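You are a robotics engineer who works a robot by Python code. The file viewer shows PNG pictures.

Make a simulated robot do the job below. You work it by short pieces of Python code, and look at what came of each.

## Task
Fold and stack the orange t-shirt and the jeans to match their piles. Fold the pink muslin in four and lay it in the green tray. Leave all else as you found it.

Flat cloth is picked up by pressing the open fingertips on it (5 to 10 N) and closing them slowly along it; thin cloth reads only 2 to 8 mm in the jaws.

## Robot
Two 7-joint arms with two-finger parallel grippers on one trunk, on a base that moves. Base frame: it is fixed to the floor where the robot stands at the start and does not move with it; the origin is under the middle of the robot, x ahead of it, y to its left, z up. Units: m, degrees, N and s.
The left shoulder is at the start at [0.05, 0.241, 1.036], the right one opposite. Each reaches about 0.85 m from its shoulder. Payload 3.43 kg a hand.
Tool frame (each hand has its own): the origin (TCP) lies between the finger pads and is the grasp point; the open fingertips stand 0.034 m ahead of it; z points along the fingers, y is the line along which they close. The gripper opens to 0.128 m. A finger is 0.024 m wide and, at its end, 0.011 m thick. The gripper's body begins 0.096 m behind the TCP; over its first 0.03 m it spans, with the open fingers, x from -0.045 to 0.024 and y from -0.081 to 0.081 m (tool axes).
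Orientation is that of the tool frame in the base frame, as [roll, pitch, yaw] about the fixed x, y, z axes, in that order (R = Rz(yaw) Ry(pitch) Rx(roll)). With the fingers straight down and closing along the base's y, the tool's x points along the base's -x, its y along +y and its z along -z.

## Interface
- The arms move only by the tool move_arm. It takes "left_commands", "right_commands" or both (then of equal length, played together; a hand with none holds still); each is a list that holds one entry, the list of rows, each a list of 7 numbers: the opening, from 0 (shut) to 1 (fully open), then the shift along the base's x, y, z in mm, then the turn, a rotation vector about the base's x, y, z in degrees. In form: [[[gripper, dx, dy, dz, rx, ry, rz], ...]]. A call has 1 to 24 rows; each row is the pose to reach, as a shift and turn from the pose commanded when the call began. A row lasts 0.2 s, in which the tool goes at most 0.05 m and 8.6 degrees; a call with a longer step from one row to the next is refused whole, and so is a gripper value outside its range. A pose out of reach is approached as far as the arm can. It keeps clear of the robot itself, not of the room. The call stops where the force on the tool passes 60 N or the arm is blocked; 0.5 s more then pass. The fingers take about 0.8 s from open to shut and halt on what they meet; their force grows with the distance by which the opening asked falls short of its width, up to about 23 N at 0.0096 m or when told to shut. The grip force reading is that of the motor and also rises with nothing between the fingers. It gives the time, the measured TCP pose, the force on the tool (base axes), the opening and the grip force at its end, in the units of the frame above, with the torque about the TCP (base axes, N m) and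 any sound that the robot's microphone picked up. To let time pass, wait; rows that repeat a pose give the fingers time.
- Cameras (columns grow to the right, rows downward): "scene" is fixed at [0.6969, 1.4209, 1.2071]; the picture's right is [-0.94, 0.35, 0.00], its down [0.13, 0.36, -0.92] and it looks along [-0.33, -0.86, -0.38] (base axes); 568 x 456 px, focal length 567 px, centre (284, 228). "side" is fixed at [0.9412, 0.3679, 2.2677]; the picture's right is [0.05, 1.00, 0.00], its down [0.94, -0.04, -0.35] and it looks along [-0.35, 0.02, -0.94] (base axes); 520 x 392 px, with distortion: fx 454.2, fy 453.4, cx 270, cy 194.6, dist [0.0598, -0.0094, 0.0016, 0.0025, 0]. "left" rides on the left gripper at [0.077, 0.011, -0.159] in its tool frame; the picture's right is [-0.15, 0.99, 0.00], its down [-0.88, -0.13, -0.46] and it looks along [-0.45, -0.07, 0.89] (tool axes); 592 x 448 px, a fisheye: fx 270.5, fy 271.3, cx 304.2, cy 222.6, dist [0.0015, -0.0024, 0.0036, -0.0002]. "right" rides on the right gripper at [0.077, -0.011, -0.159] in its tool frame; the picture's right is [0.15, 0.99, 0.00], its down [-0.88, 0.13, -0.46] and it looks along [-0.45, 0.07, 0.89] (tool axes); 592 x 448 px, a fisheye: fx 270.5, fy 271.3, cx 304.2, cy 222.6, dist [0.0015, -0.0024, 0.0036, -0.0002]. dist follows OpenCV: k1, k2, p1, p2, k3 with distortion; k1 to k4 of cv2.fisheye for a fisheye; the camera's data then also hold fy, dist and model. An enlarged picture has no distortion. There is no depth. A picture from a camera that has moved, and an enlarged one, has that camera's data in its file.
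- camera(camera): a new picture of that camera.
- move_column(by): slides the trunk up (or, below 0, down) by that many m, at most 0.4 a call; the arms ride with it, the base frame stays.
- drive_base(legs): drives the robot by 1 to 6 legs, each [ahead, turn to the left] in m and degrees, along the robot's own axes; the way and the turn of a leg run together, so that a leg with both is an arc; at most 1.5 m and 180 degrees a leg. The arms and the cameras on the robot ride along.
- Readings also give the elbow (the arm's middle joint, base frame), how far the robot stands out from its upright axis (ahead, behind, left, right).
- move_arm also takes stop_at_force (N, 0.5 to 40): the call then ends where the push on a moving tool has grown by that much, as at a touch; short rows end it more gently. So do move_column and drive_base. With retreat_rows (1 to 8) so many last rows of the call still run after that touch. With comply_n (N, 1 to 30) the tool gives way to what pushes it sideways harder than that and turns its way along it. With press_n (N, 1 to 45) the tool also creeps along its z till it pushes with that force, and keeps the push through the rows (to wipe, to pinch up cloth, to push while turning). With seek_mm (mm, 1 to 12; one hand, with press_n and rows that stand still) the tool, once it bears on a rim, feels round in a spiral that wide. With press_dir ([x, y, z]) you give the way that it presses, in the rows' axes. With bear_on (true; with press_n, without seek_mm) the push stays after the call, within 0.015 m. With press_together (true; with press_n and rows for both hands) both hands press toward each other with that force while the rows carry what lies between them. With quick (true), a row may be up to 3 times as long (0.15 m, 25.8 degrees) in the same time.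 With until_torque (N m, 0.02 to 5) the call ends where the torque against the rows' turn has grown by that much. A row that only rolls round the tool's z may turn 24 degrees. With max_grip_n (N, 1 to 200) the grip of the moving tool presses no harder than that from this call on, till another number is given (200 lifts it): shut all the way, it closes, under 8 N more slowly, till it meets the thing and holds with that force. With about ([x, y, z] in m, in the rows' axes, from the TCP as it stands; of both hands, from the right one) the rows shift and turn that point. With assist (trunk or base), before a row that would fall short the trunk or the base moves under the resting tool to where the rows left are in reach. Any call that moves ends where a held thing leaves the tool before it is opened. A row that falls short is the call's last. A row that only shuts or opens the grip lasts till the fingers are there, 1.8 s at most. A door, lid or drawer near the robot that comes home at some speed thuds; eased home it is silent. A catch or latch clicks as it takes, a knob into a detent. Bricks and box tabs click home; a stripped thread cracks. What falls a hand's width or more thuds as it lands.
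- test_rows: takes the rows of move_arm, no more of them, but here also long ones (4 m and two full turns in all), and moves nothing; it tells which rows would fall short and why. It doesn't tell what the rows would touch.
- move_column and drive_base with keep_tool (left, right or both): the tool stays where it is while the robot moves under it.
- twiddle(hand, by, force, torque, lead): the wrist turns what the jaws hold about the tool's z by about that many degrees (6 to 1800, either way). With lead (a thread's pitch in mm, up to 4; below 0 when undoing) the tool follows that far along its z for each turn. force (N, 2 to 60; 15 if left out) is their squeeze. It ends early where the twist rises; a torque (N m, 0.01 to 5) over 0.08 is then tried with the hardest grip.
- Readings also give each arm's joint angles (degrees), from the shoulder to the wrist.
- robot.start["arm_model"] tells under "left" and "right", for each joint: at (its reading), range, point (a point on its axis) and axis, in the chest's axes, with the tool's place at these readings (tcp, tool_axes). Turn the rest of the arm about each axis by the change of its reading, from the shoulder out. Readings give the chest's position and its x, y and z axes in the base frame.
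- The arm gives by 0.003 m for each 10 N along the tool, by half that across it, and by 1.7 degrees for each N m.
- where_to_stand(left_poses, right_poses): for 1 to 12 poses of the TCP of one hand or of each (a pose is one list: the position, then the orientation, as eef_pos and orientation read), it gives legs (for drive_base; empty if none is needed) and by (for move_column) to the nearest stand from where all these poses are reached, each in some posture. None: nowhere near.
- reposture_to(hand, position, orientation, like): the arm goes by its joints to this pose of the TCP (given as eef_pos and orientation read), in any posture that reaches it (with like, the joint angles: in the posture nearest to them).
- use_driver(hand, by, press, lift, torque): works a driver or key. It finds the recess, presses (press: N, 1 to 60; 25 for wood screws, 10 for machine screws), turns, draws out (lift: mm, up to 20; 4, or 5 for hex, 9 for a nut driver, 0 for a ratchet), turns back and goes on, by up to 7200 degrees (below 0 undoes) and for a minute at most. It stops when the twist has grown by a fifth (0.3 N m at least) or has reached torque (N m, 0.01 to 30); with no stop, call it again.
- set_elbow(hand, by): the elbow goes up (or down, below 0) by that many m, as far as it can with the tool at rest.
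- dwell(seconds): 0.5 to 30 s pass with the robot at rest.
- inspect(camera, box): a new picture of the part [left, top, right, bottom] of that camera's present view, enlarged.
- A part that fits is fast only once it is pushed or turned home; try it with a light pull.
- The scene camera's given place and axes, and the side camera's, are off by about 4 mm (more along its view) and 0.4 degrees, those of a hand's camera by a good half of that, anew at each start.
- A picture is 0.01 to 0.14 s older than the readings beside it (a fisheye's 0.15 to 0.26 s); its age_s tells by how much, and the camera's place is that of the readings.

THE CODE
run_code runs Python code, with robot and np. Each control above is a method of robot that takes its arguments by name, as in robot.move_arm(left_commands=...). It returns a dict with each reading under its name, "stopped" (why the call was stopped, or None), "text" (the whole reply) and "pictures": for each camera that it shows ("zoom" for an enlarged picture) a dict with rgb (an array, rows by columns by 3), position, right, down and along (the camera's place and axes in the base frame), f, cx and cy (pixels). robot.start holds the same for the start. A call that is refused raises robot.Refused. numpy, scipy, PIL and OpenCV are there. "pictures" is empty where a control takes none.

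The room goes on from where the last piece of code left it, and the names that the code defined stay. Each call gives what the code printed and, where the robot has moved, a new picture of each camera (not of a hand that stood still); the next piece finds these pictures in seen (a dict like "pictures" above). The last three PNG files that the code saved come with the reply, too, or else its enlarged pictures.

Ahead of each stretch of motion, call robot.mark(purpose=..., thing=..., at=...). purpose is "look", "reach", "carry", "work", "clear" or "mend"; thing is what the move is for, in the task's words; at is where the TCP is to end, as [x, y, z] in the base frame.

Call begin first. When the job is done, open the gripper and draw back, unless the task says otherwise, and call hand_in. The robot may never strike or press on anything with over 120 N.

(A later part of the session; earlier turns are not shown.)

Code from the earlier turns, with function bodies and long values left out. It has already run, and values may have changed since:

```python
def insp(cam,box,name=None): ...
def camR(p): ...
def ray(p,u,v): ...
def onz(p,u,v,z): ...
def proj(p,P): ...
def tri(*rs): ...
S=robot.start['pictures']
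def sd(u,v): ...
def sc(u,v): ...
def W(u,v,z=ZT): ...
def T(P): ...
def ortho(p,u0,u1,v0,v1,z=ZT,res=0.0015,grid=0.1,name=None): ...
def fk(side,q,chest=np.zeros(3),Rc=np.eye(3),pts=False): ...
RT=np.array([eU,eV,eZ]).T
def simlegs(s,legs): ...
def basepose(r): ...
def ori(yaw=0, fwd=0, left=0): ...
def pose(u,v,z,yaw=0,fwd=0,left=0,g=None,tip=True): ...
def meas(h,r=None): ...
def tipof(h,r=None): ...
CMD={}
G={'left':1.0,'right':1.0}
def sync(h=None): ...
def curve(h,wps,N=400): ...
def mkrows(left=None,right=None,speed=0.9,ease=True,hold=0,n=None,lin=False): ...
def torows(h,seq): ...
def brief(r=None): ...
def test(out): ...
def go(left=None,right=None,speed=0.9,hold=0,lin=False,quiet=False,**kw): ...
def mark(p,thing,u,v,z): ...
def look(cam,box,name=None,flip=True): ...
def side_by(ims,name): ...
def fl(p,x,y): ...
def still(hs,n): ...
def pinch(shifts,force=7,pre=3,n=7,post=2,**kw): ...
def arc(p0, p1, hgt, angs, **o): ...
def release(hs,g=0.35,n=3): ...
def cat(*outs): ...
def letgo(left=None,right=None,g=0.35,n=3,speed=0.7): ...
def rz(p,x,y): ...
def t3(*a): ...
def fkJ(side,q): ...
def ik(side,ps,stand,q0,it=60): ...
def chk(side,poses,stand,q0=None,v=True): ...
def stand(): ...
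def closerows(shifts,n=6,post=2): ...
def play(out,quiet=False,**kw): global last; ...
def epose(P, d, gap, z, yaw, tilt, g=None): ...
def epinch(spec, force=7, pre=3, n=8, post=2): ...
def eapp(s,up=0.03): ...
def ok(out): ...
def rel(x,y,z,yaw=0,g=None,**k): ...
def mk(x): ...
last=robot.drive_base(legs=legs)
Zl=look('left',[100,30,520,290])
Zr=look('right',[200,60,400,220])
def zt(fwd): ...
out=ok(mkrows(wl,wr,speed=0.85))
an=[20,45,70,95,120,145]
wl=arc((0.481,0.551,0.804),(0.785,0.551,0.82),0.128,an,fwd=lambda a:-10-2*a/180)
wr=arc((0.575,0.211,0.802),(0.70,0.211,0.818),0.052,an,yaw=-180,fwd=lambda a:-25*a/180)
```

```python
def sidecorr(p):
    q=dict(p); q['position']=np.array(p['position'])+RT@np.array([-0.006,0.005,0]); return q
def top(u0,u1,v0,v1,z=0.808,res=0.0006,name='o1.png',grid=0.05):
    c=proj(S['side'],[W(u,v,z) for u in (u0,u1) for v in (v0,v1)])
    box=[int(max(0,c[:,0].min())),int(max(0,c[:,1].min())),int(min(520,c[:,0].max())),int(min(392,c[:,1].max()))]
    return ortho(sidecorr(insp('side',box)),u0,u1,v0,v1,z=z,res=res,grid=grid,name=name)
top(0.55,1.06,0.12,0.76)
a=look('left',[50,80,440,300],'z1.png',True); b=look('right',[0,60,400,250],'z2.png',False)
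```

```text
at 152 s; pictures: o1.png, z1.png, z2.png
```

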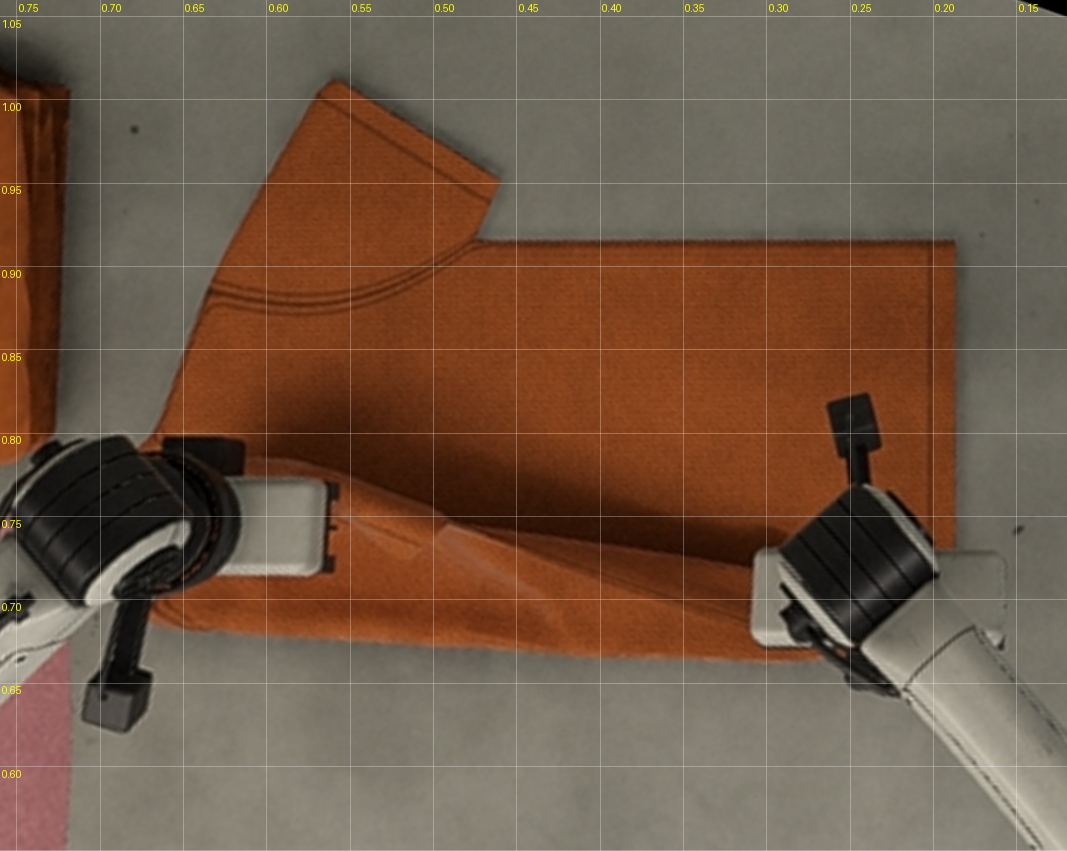

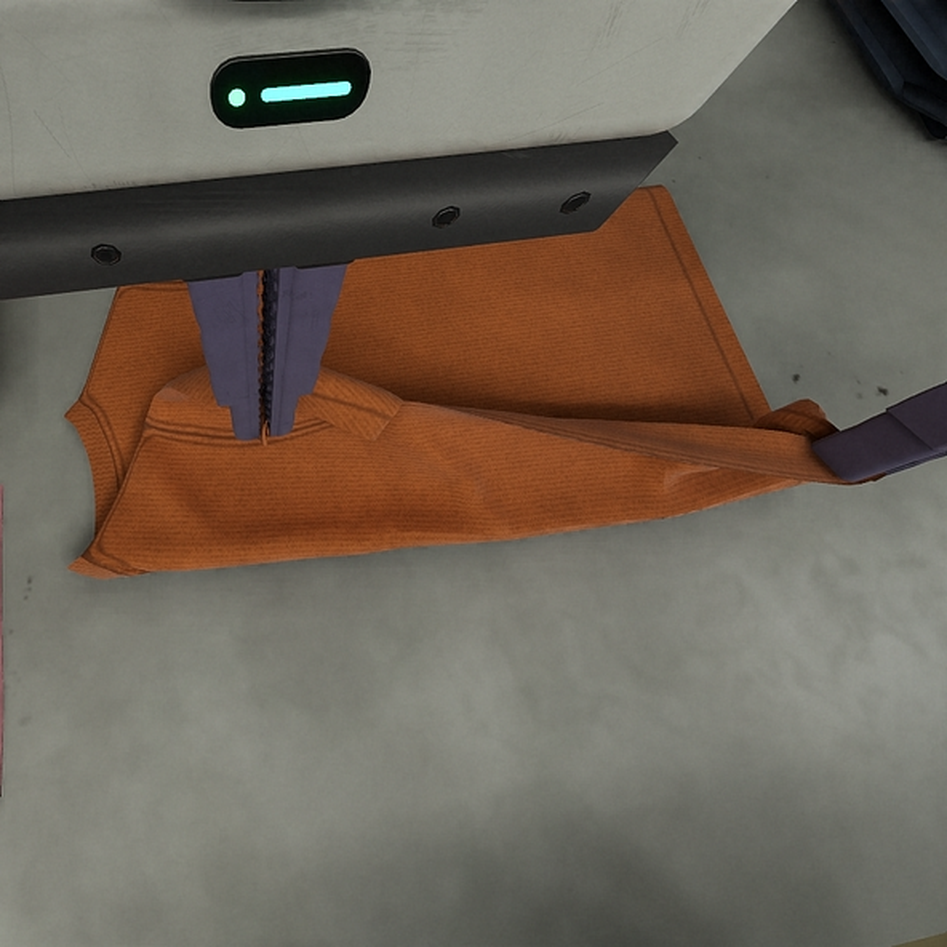

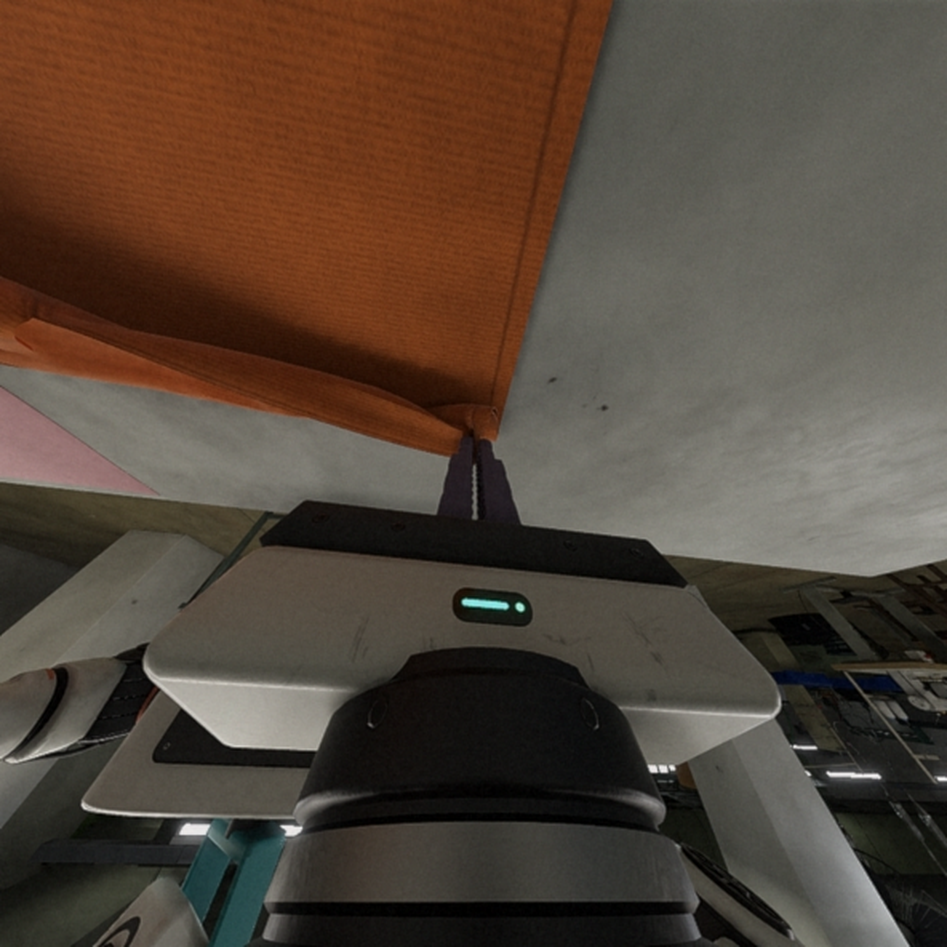

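```python
for f in (-20,-25,-30,-35,-40,-45):
    a=test(mkrows([pose(0.75,0.551,0.822,fwd=f)],None))['text'][:60]; b=test(mkrows(None,[pose(0.675,0.211,0.82,yaw=-180,fwd=f)]))['text'][:60]
```

```text
every row is in reach
every row is in reach
every row is in reach
every row is in reach
every row is in reach
every row is in reach
every row is in reach
every row is in reach
left hand would fall short: row 4, 5 (row 4: joint 3, 6 at its end (1 is at the shoulder); short by 0.008 m and 3.0 degrees; no clear posture reaches the last pose from here; it does with the base 0.1 m ahead and 0.0 to the left; it does with the tool turned by [22.0, -16.0, -14.0] degrees about the base axes; with assist the robot looks for a place from which the rows are in reach)
every row is in reach
left hand would fall short: row 4, 5 (row 4: joint 3, 6 at its end (1 is at the shoulder); short by 0.018 m and 8.0 degrees; no clear posture reaches the last pose from here; it does with the base 0.1 m ahead and 0.0 to the left; it does with the tool turned by [9.0, -29.0, 0.0] degrees about the base axes; with assist the robot looks for a place from which the rows are in reach)
every row is in reach
at 152 s; pictures: scene, side
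```

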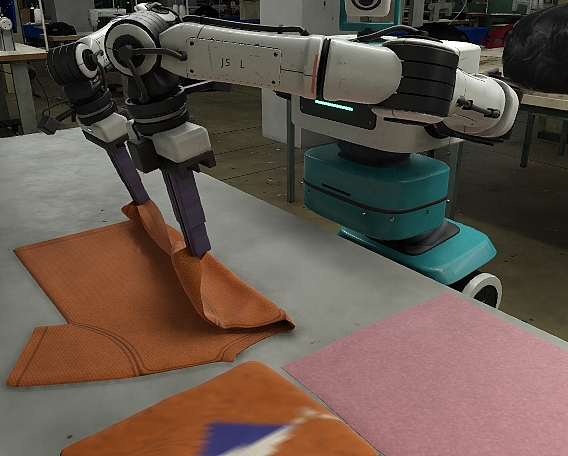

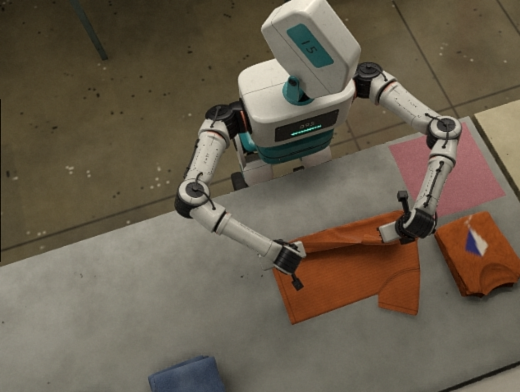

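```python
mark('mend','the orange t-shirt',0.76,0.551,0.86)
wl=[pose(0.70,0.551,0.942,fwd=-13),pose(0.645,0.551,0.968,fwd=-14),pose(0.595,0.551,0.935,fwd=-16)]
wr=[pose(0.66,0.211,0.866,yaw=-180,fwd=-21),pose(0.63,0.211,0.872,yaw=-180,fwd=-22),pose(0.598,0.211,0.852,yaw=-180,fwd=-24)]
play(ok(mkrows(wl,wr,speed=0.5)),quiet=True)
Zs=look('scene',[100,100,380,370],'z2.png')
wl=[pose(0.64,0.551,0.912,fwd=-22),pose(0.69,0.551,0.872,fwd=-29),pose(0.735,0.551,0.836,fwd=-34)]
wr=[pose(0.625,0.211,0.848,yaw=-180,fwd=-32),pose(0.65,0.211,0.838,yaw=-180,fwd=-40),pose(0.672,0.211,0.826,yaw=-180,fwd=-45)]
play(ok(mkrows(wl,wr,speed=0.5)))
top(0.55,1.06,0.12,0.76)
Zs=look('scene',[60,160,340,380],'z3.png')
```

```text
every row is in reach
every row is in reach
t=157.2 stopped=None
 l tip [0.7353 0.5524 0.8363] z[-0.56  0.   -0.83] y[ 0.  1. -0.] F [-2.3  1.2 -2.2] open 0.0036 gf 23.0 q [  99    7 -112   36  129 -115   30] elb [0.61 0.67 1.08]
 r tip [0.6714 0.2118 0.8273] z[-0.71 -0.   -0.71] y[ 0. -1. -0.] F [-1.  -0.9  1.9] open 0.0048 gf 3.6 q [ 102   17 -124   52  -41  115   28] elb [0.59 0.1  1.09]
 base [ 0.2504  0.4171 -0.7082] chest z 1.037
left joints allow a turn about the tool's z of: [200.0, -150.0]
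right joints allow a turn about the tool's z of: [150.0, -200.0]
at 157 s; pictures: scene, right, left, side, z2.png, o1.png, z3.png
```

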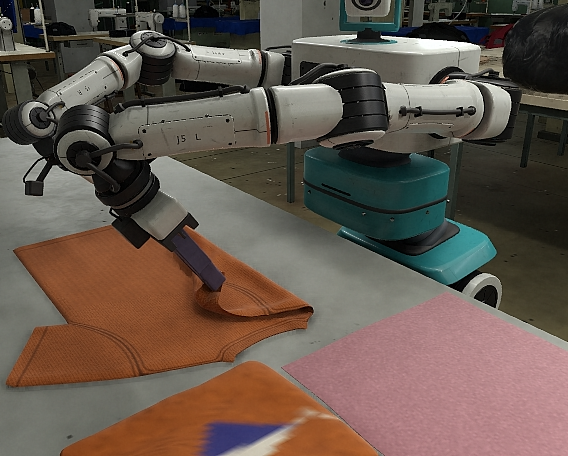

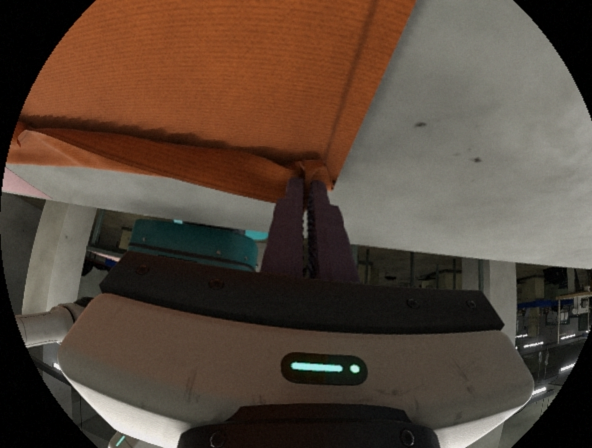

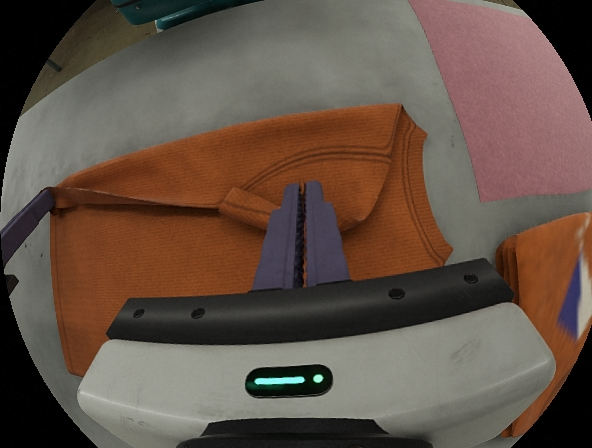

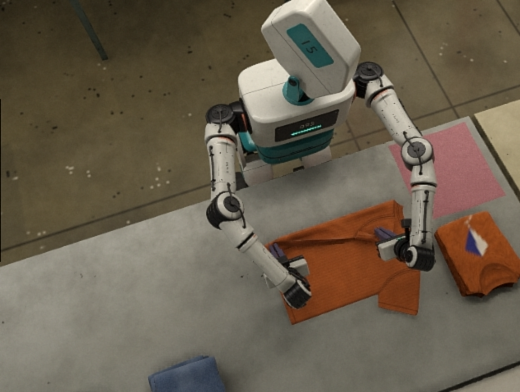

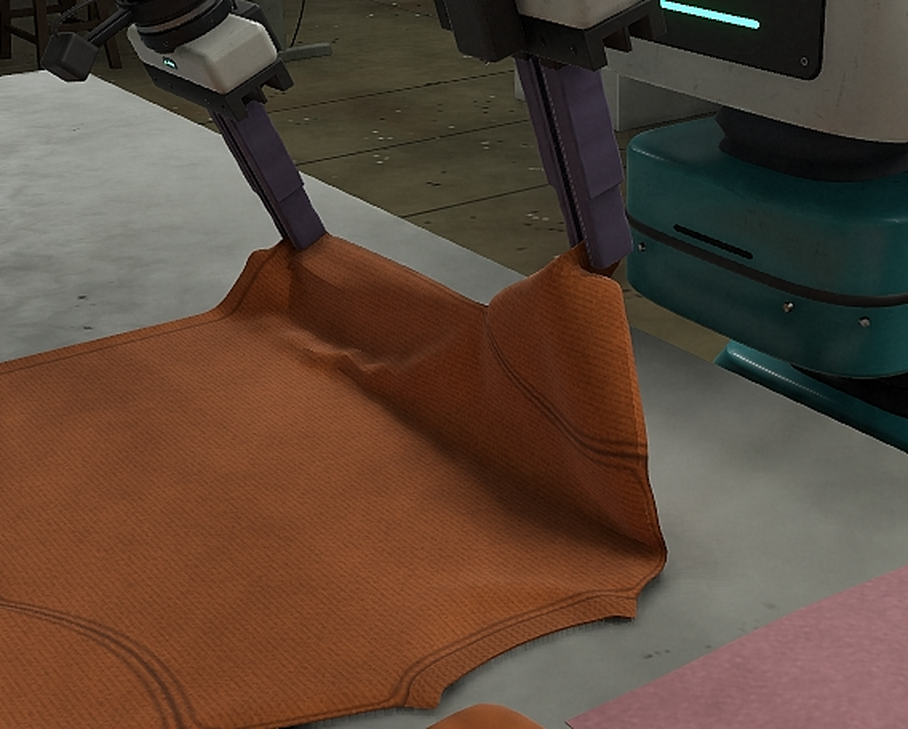

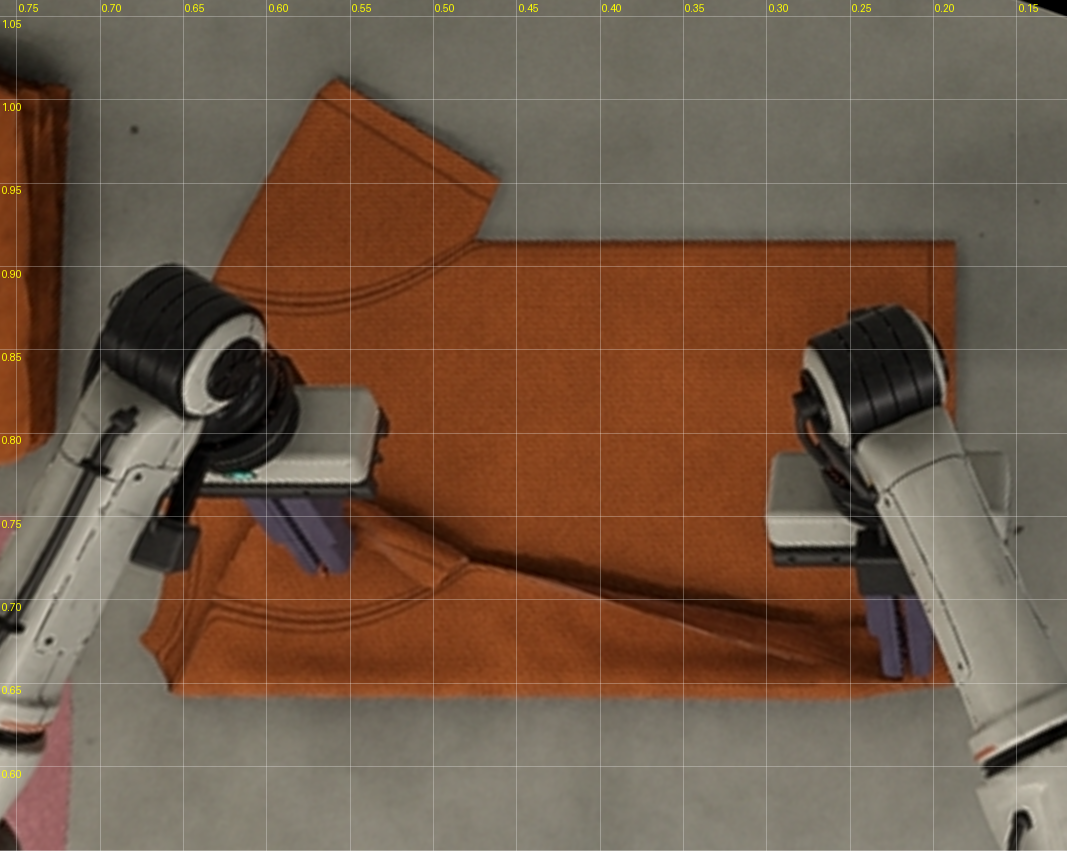

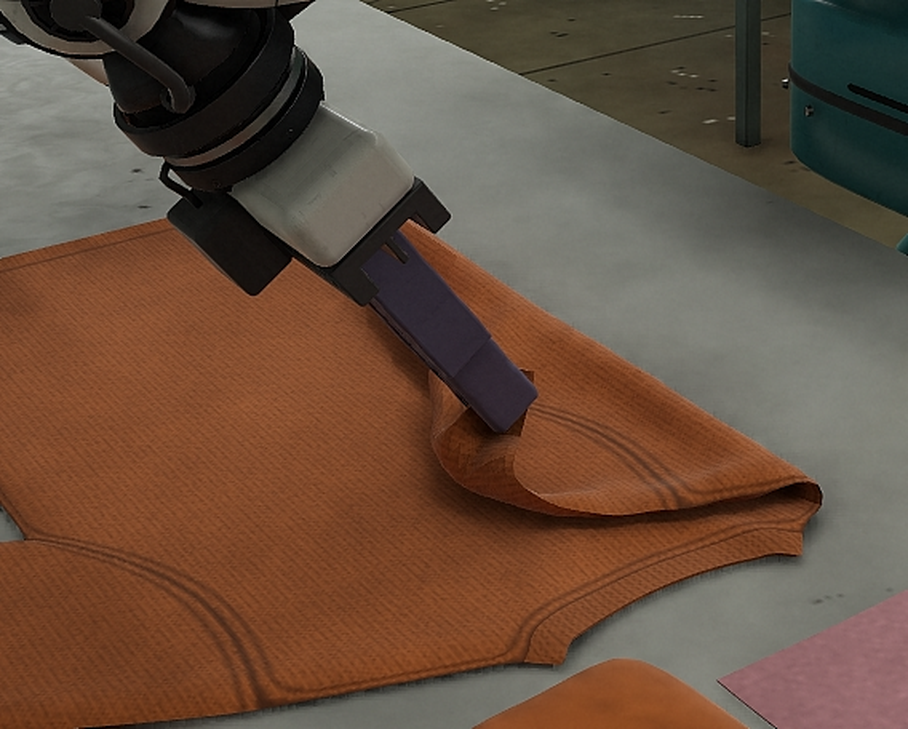

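```python
mark('clear','the orange t-shirt',0.84,0.551,0.92)
wl=[pose(0.738,0.551,0.833,fwd=-33,g=0.022/.128),pose(0.742,0.551,0.833,fwd=-31,g=0.025/.128)]
wr=[pose(0.675,0.211,0.827,yaw=-180,fwd=-44,g=0.022/.128),pose(0.678,0.211,0.827,yaw=-180,fwd=-42,g=0.025/.128)]
play(ok(mkrows(wl,wr,n=3,hold=1)),quiet=True)
Zs=look('scene',[60,160,340,380],'z2.png')
wl=[pose(0.785,0.551,0.835,fwd=-20),pose(0.82,0.551,0.85,fwd=-5),pose(0.86,0.551,0.90,fwd=10,g=0.042/.128)]
wr=[pose(0.71,0.211,0.828,yaw=-180,fwd=-32),pose(0.745,0.211,0.842,yaw=-180,fwd=-18),pose(0.82,0.205,0.89,yaw=-180,fwd=0,g=0.035/.128)]
play(ok(mkrows(wl,wr,speed=0.6)))
top(0.55,1.06,0.12,0.76)
Zs=look('scene',[60,160,340,380],'z3.png')
```

```text
every row is in reach
every row is in reach
t=161.0 stopped=None
 l tip [0.8601 0.552  0.9003] z[ 0.17 -0.   -0.99] y[ 0.  1. -0.] F [ 0.3  3.1 -3.2] open 0.0428 gf 0.1 q [ 115   19 -111   65  110  -82   42] elb [0.58 0.74 1.16]
 r tip [0.8198 0.2051 0.8914] z[ 0. -0. -1.] y[ 0. -1.  0.] F [-0.9 -0.   0.4] open 0.0340 gf 0.0 q [ 118   24 -120   64  -60   87   32] elb [0.56 0.06 1.17]
 base [ 0.2504  0.417  -0.7082] chest z 1.038
left joints allow a turn about the tool's z of: [210.0, -140.0]
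right joints allow a turn about the tool's z of: [150.0, -200.0]
at 161 s; pictures: scene, right, left, side, z2.png, o1.png, z3.png
```

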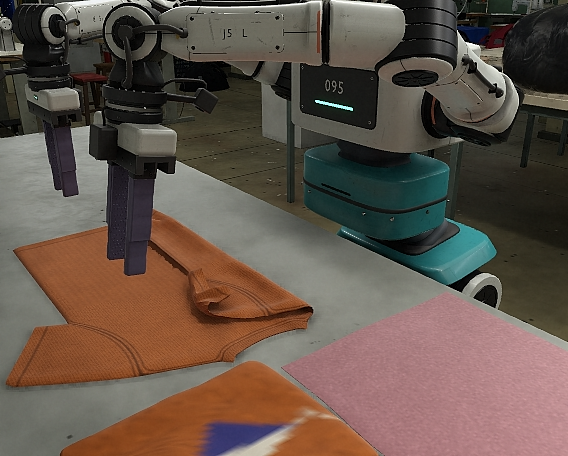

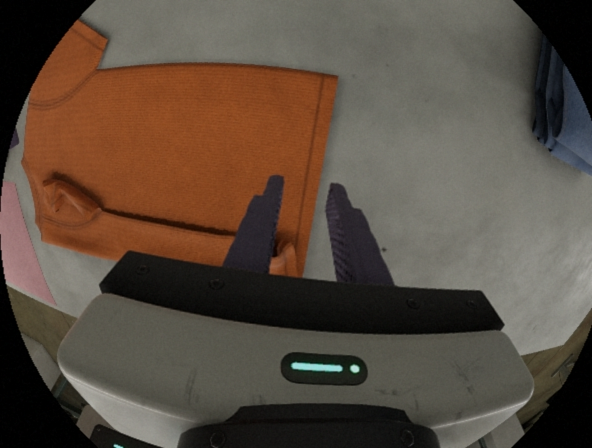

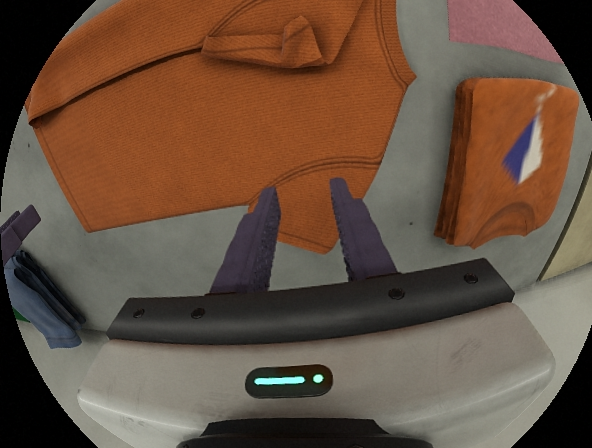

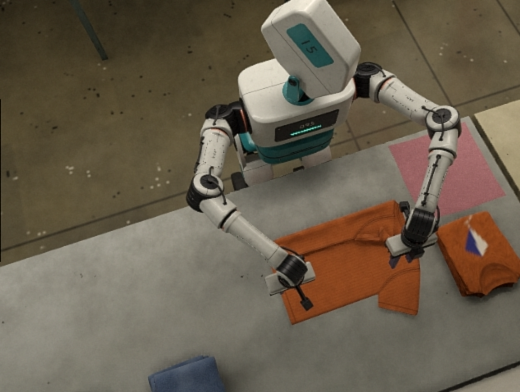

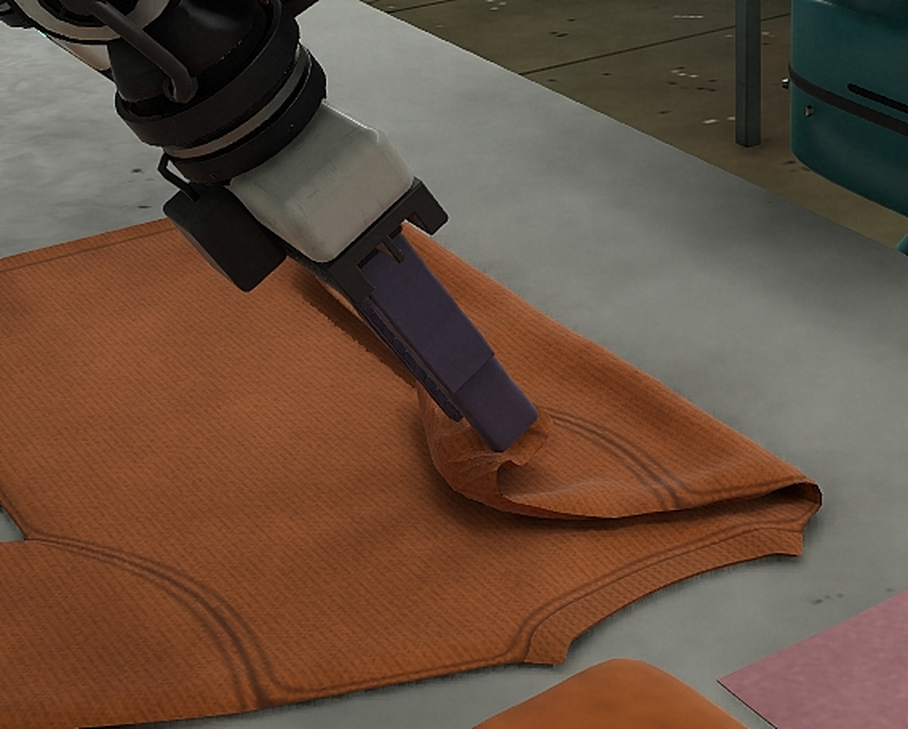

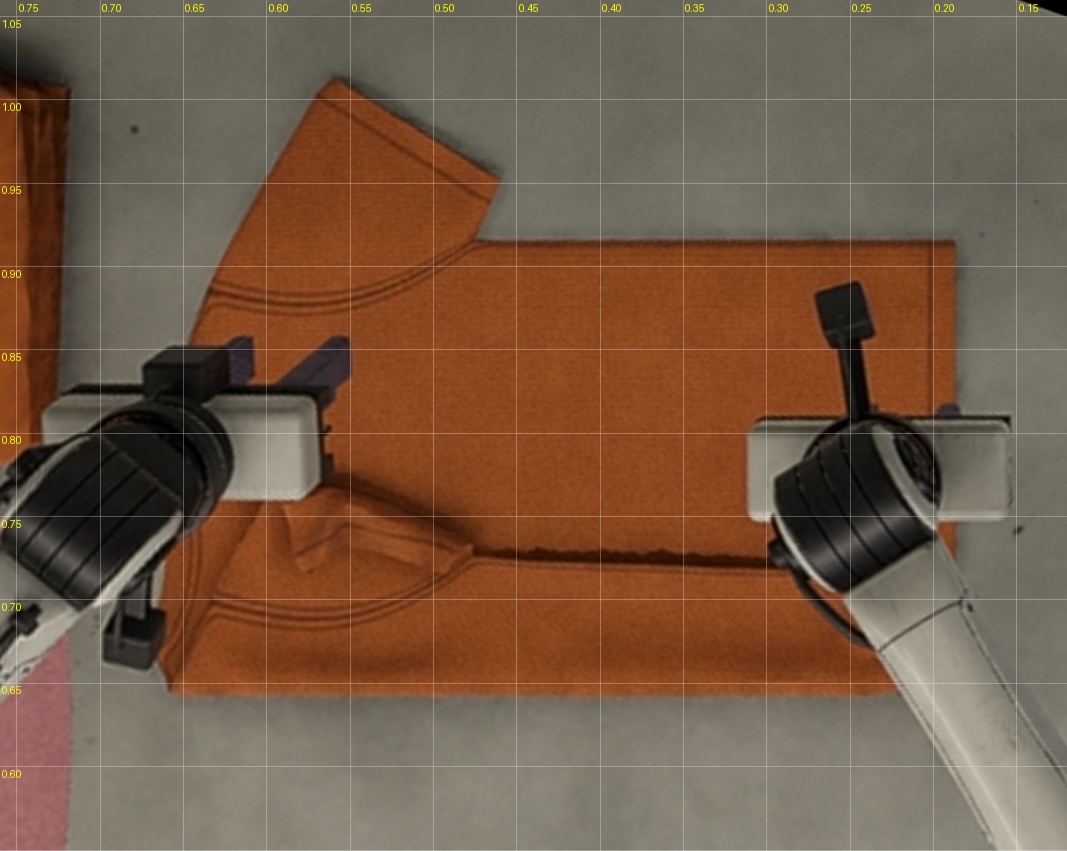

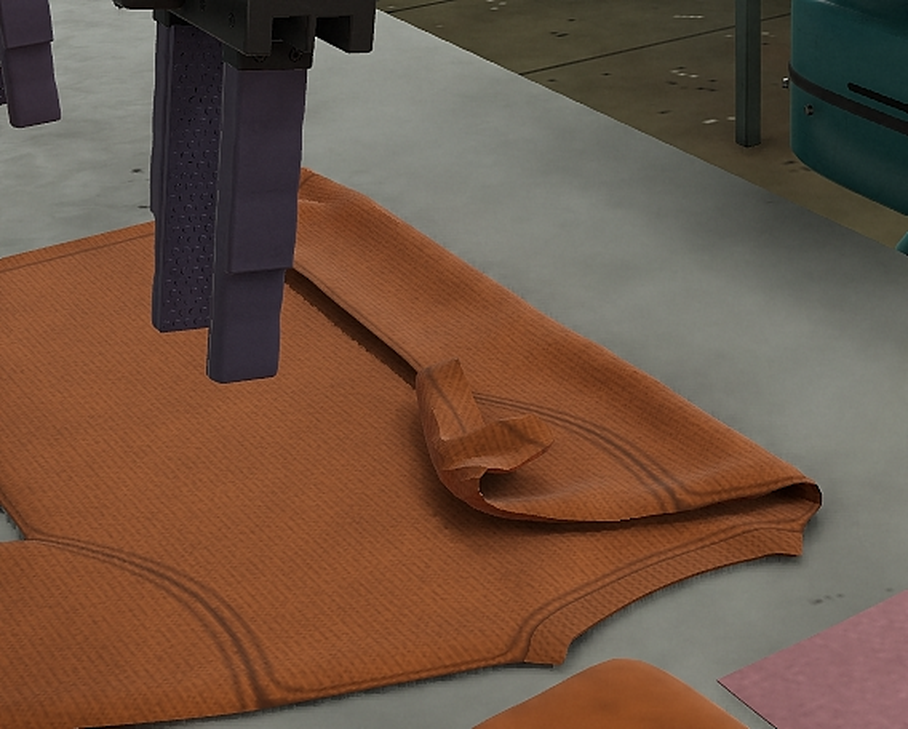

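```python
Zl=look('left',[190,0,360,110],'z1.png',True); Zr=look('right',[215,195,335,290],'z2.png',False); Zs=look('scene',[170,250,250,330],'z3.png')
```

```text
at 161 s; pictures: z1.png, z2.png, z3.png
```

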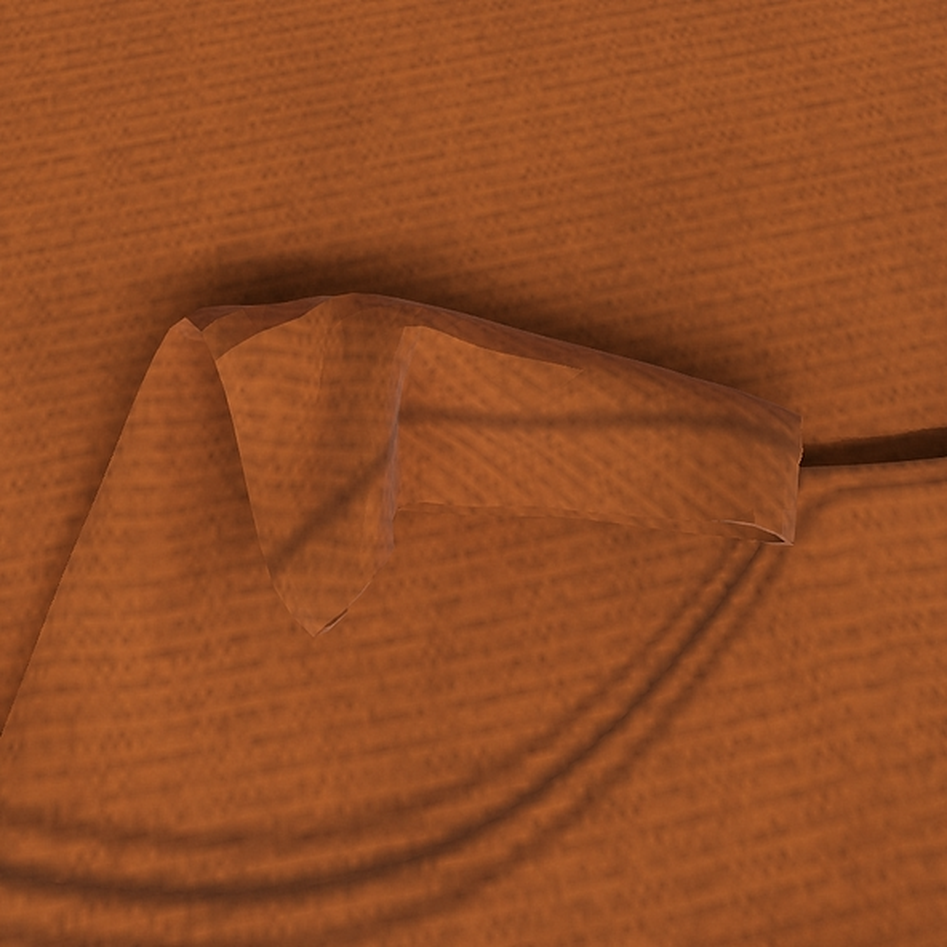

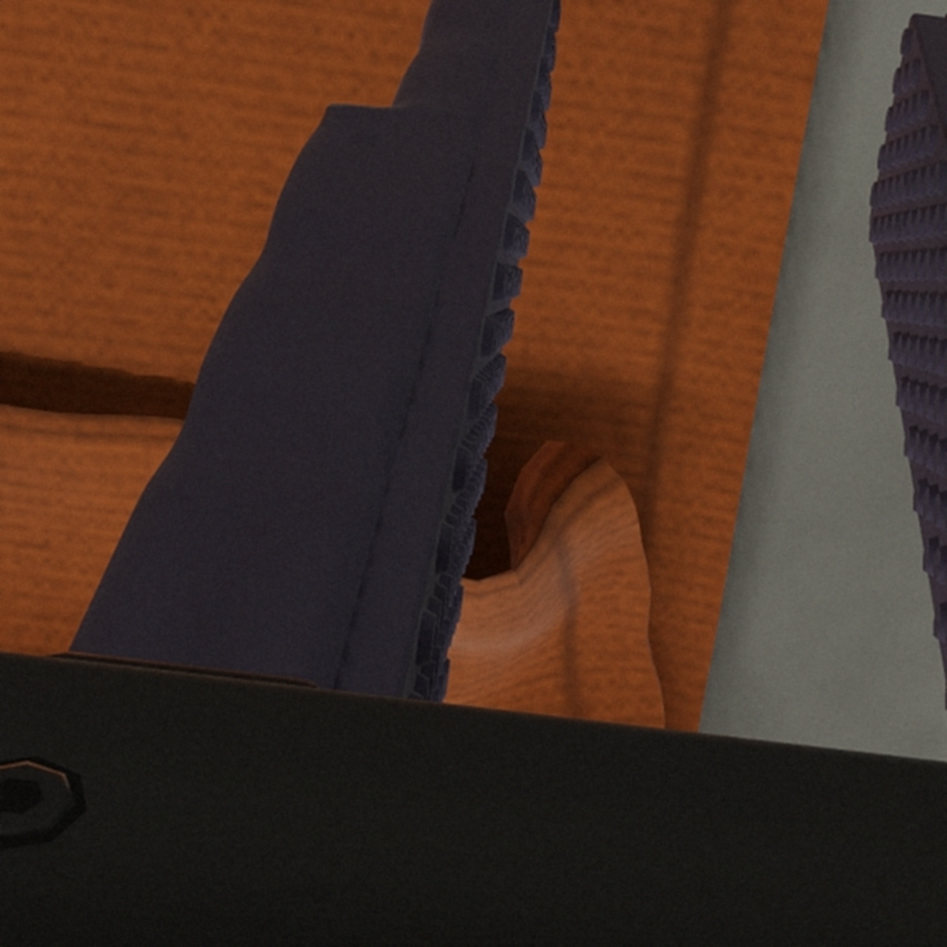

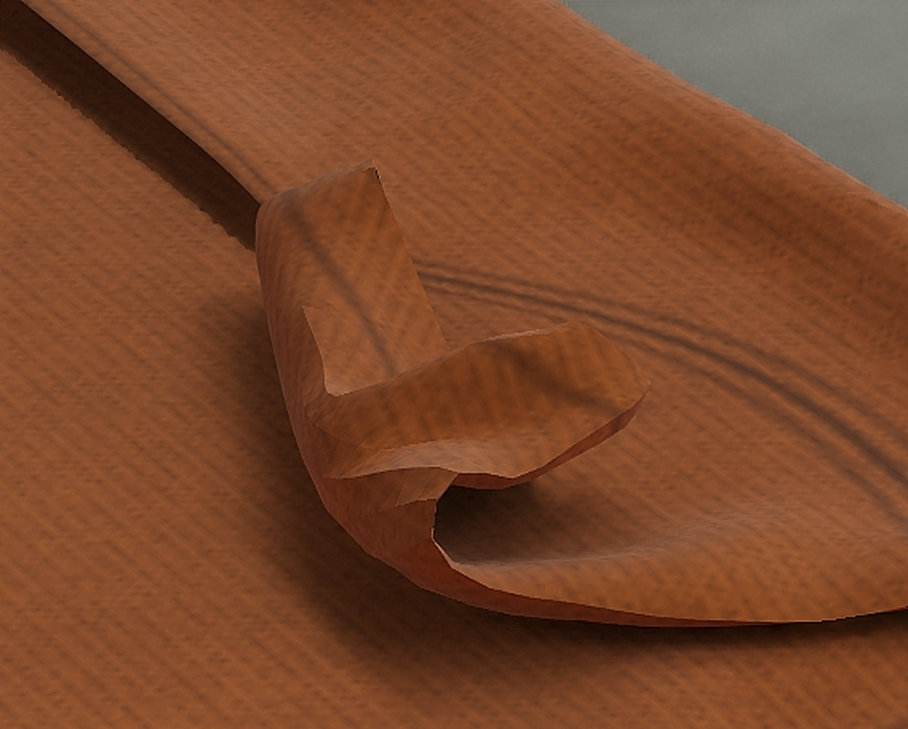

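```python
mark('mend','the orange t-shirt',0.83,0.556,0.85)
wl=[pose(0.72,0.558,0.885,fwd=22,g=0.012/.128),pose(0.688,0.558,0.85,fwd=30),pose(0.692,0.558,0.819,fwd=32)]
play(ok(mkrows(wl,None,speed=0.8)),quiet=True)
play(ok(mkrows([pose(0.76,0.558,0.818,fwd=32),pose(0.82,0.558,0.816,fwd=30),pose(0.845,0.557,0.83,fwd=28)],None,speed=0.4)))
Zl=look('left',[170,0,420,230],'z1.png',True); Zs=look('scene',[120,230,320,370],'z3.png')
top(0.55,1.06,0.12,0.76)
```

```text
every row is in reach
every row is in reach
t=165.0 stopped=None
 l tip [0.845  0.5577 0.8307] z[ 0.47 -0.   -0.88] y[ 0.  1. -0.] F [-0.7  2.9 -2. ] open 0.0122 gf 0.0 q [ 119   29 -123   99   85  -58   71] elb [0.55 0.79 1.16]
 r tip [0.8196 0.2053 0.8915] z[ 0. -0. -1.] y[ 0. -1.  0.] F [-0.6 -1.1 -0.1] open 0.0340 gf 0.0 q [ 119   24 -121   64  -58   86   31] elb [0.55 0.06 1.17]
 base [ 0.2505  0.4171 -0.7082] chest z 1.038
left joints allow a turn about the tool's z of: [240.0, -100.0]
at 165 s; pictures: scene, left, side, z1.png, z3.png, o1.png
```

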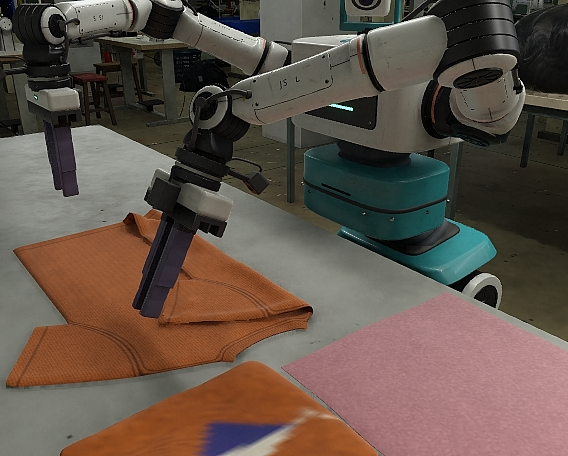

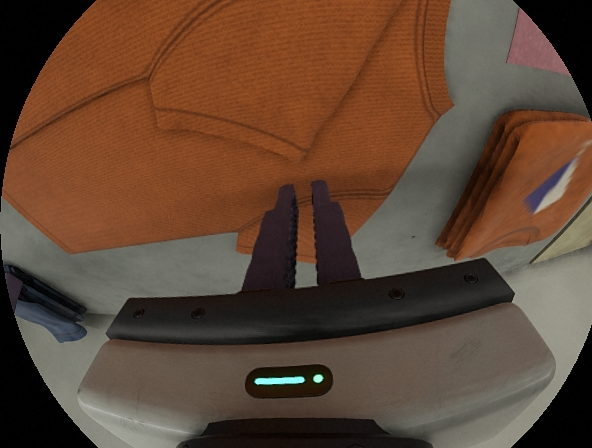

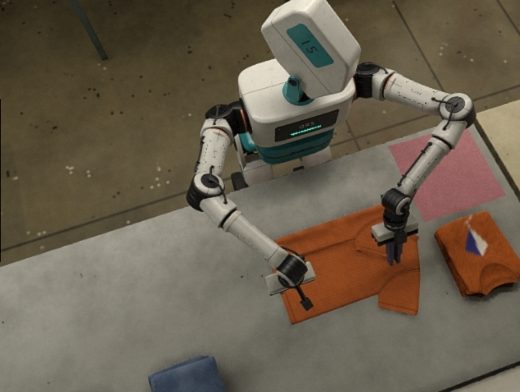

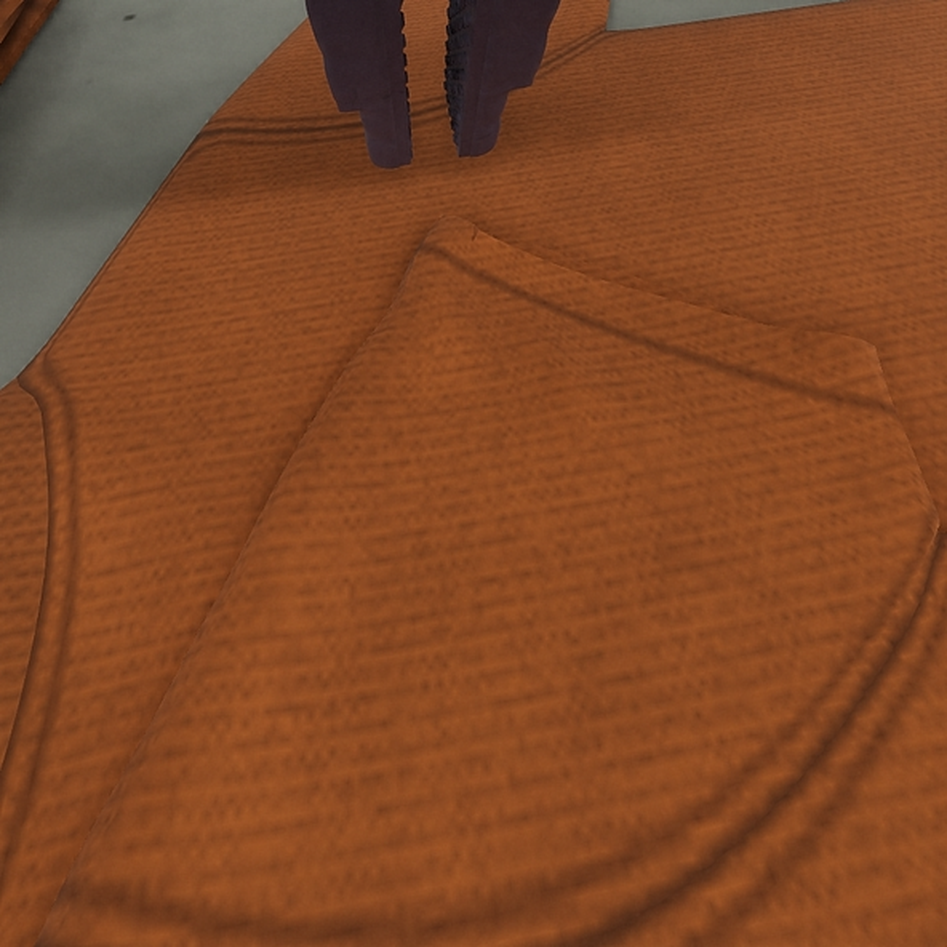

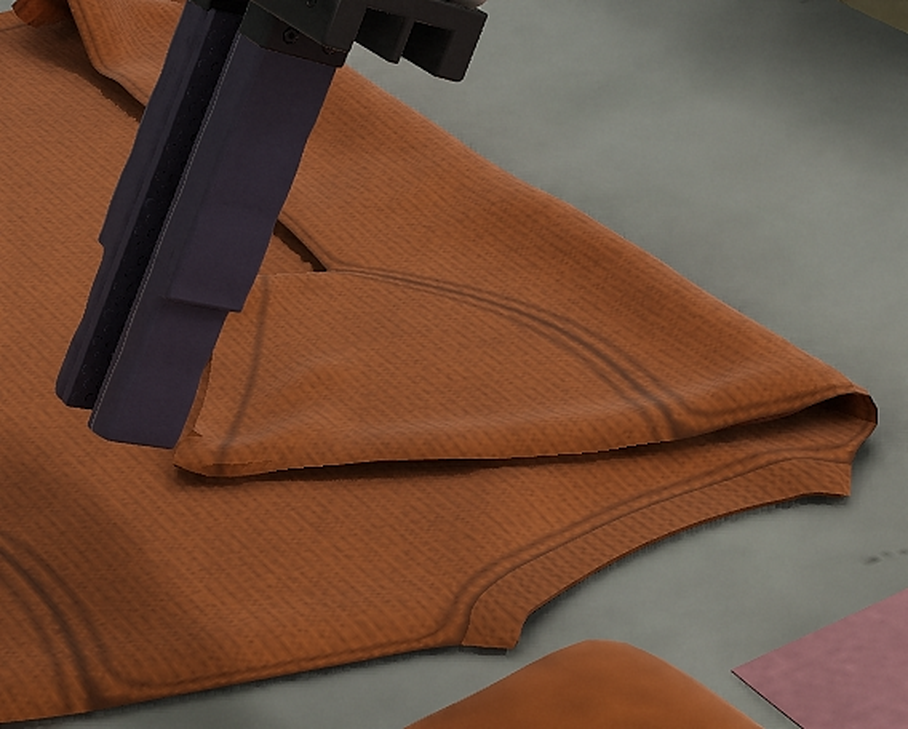

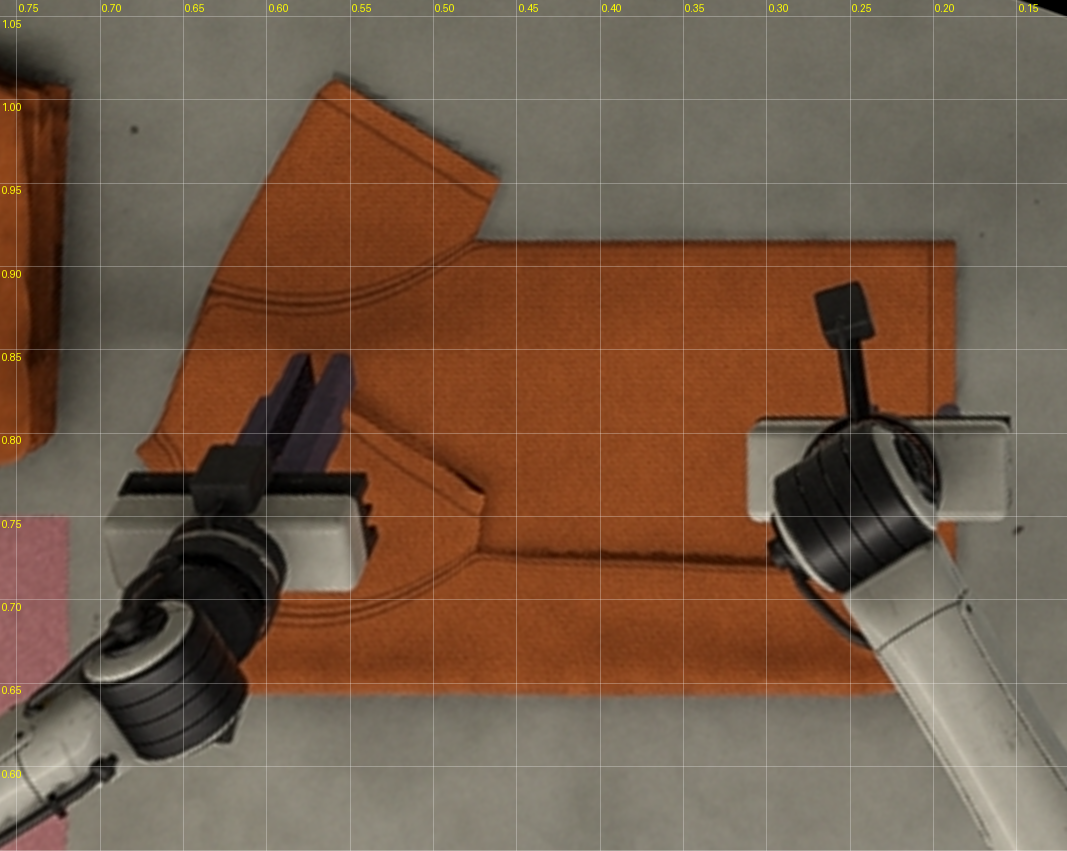

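```python
def pinch(shifts,force=7,pre=3,n=5,post=3,end=0.004,**kw):
    out={}
    for h,s in shifts.items():
        p,R=CMD[h]; g0=G[h]; d=RT@np.array([s[0],s[1],0]); gl=0.012/.128
        seq=[(p,R,g0)]*pre; tot=g0-end/.128
        for i in range(1,n+1):
            g=g0+(gl-g0)*i/n; seq.append((p+d*(g0-g)/tot,R,g))
        seq+=[(p+d,R,0.0)]*post
        out[h]=seq
    return play(out,press_n=force,**kw)
mark('reach','the orange t-shirt',0.982,0.553,0.84)
wl=[pose(0.97,0.554,0.85,fwd=28,g=0.034/.128),pose(0.997,0.553,zt(28),fwd=28)]
wr=[pose(0.895,0.2,0.845,yaw=-180,fwd=6,g=0.034/.128),pose(0.902,0.199,zt(6)-0.001,yaw=-180,fwd=6)]
play(ok(mkrows(wl,wr,speed=0.8)),quiet=True)
play(still(['left','right'],3),press_n=7)
a=look('left',[220,90,400,270],'z1.png',False); b=look('right',[220,90,400,270],'z2.png',False)
```

```text
every row is in reach
t=168.3 stopped=None
 l tip [1.0008 0.5539 0.808 ] z[ 0.47 -0.   -0.88] y[-0.  1. -0.] F [1.  3.  7.3] open 0.0338 gf 0.0 q [ 100   10 -115   45   97  -58   37] elb [0.61 0.69 1.08]
 r tip [0.9017 0.1993 0.8026] z[ 0.11  0.   -0.99] y[ 0. -1. -0.] F [-1.1 -1.2  4.9] open 0.0340 gf 0.0 q [ 105   16 -121   45  -63   76   23] elb [0.59 0.1  1.1 ]
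 base [ 0.2496  0.4171 -0.7082] chest z 1.038
left joints allow a turn about the tool's z of: [210.0, -130.0]
right joints allow a turn about the tool's z of: [150.0, -190.0]
at 168 s; pictures: scene, right, left, side, z1.png, z2.png
```

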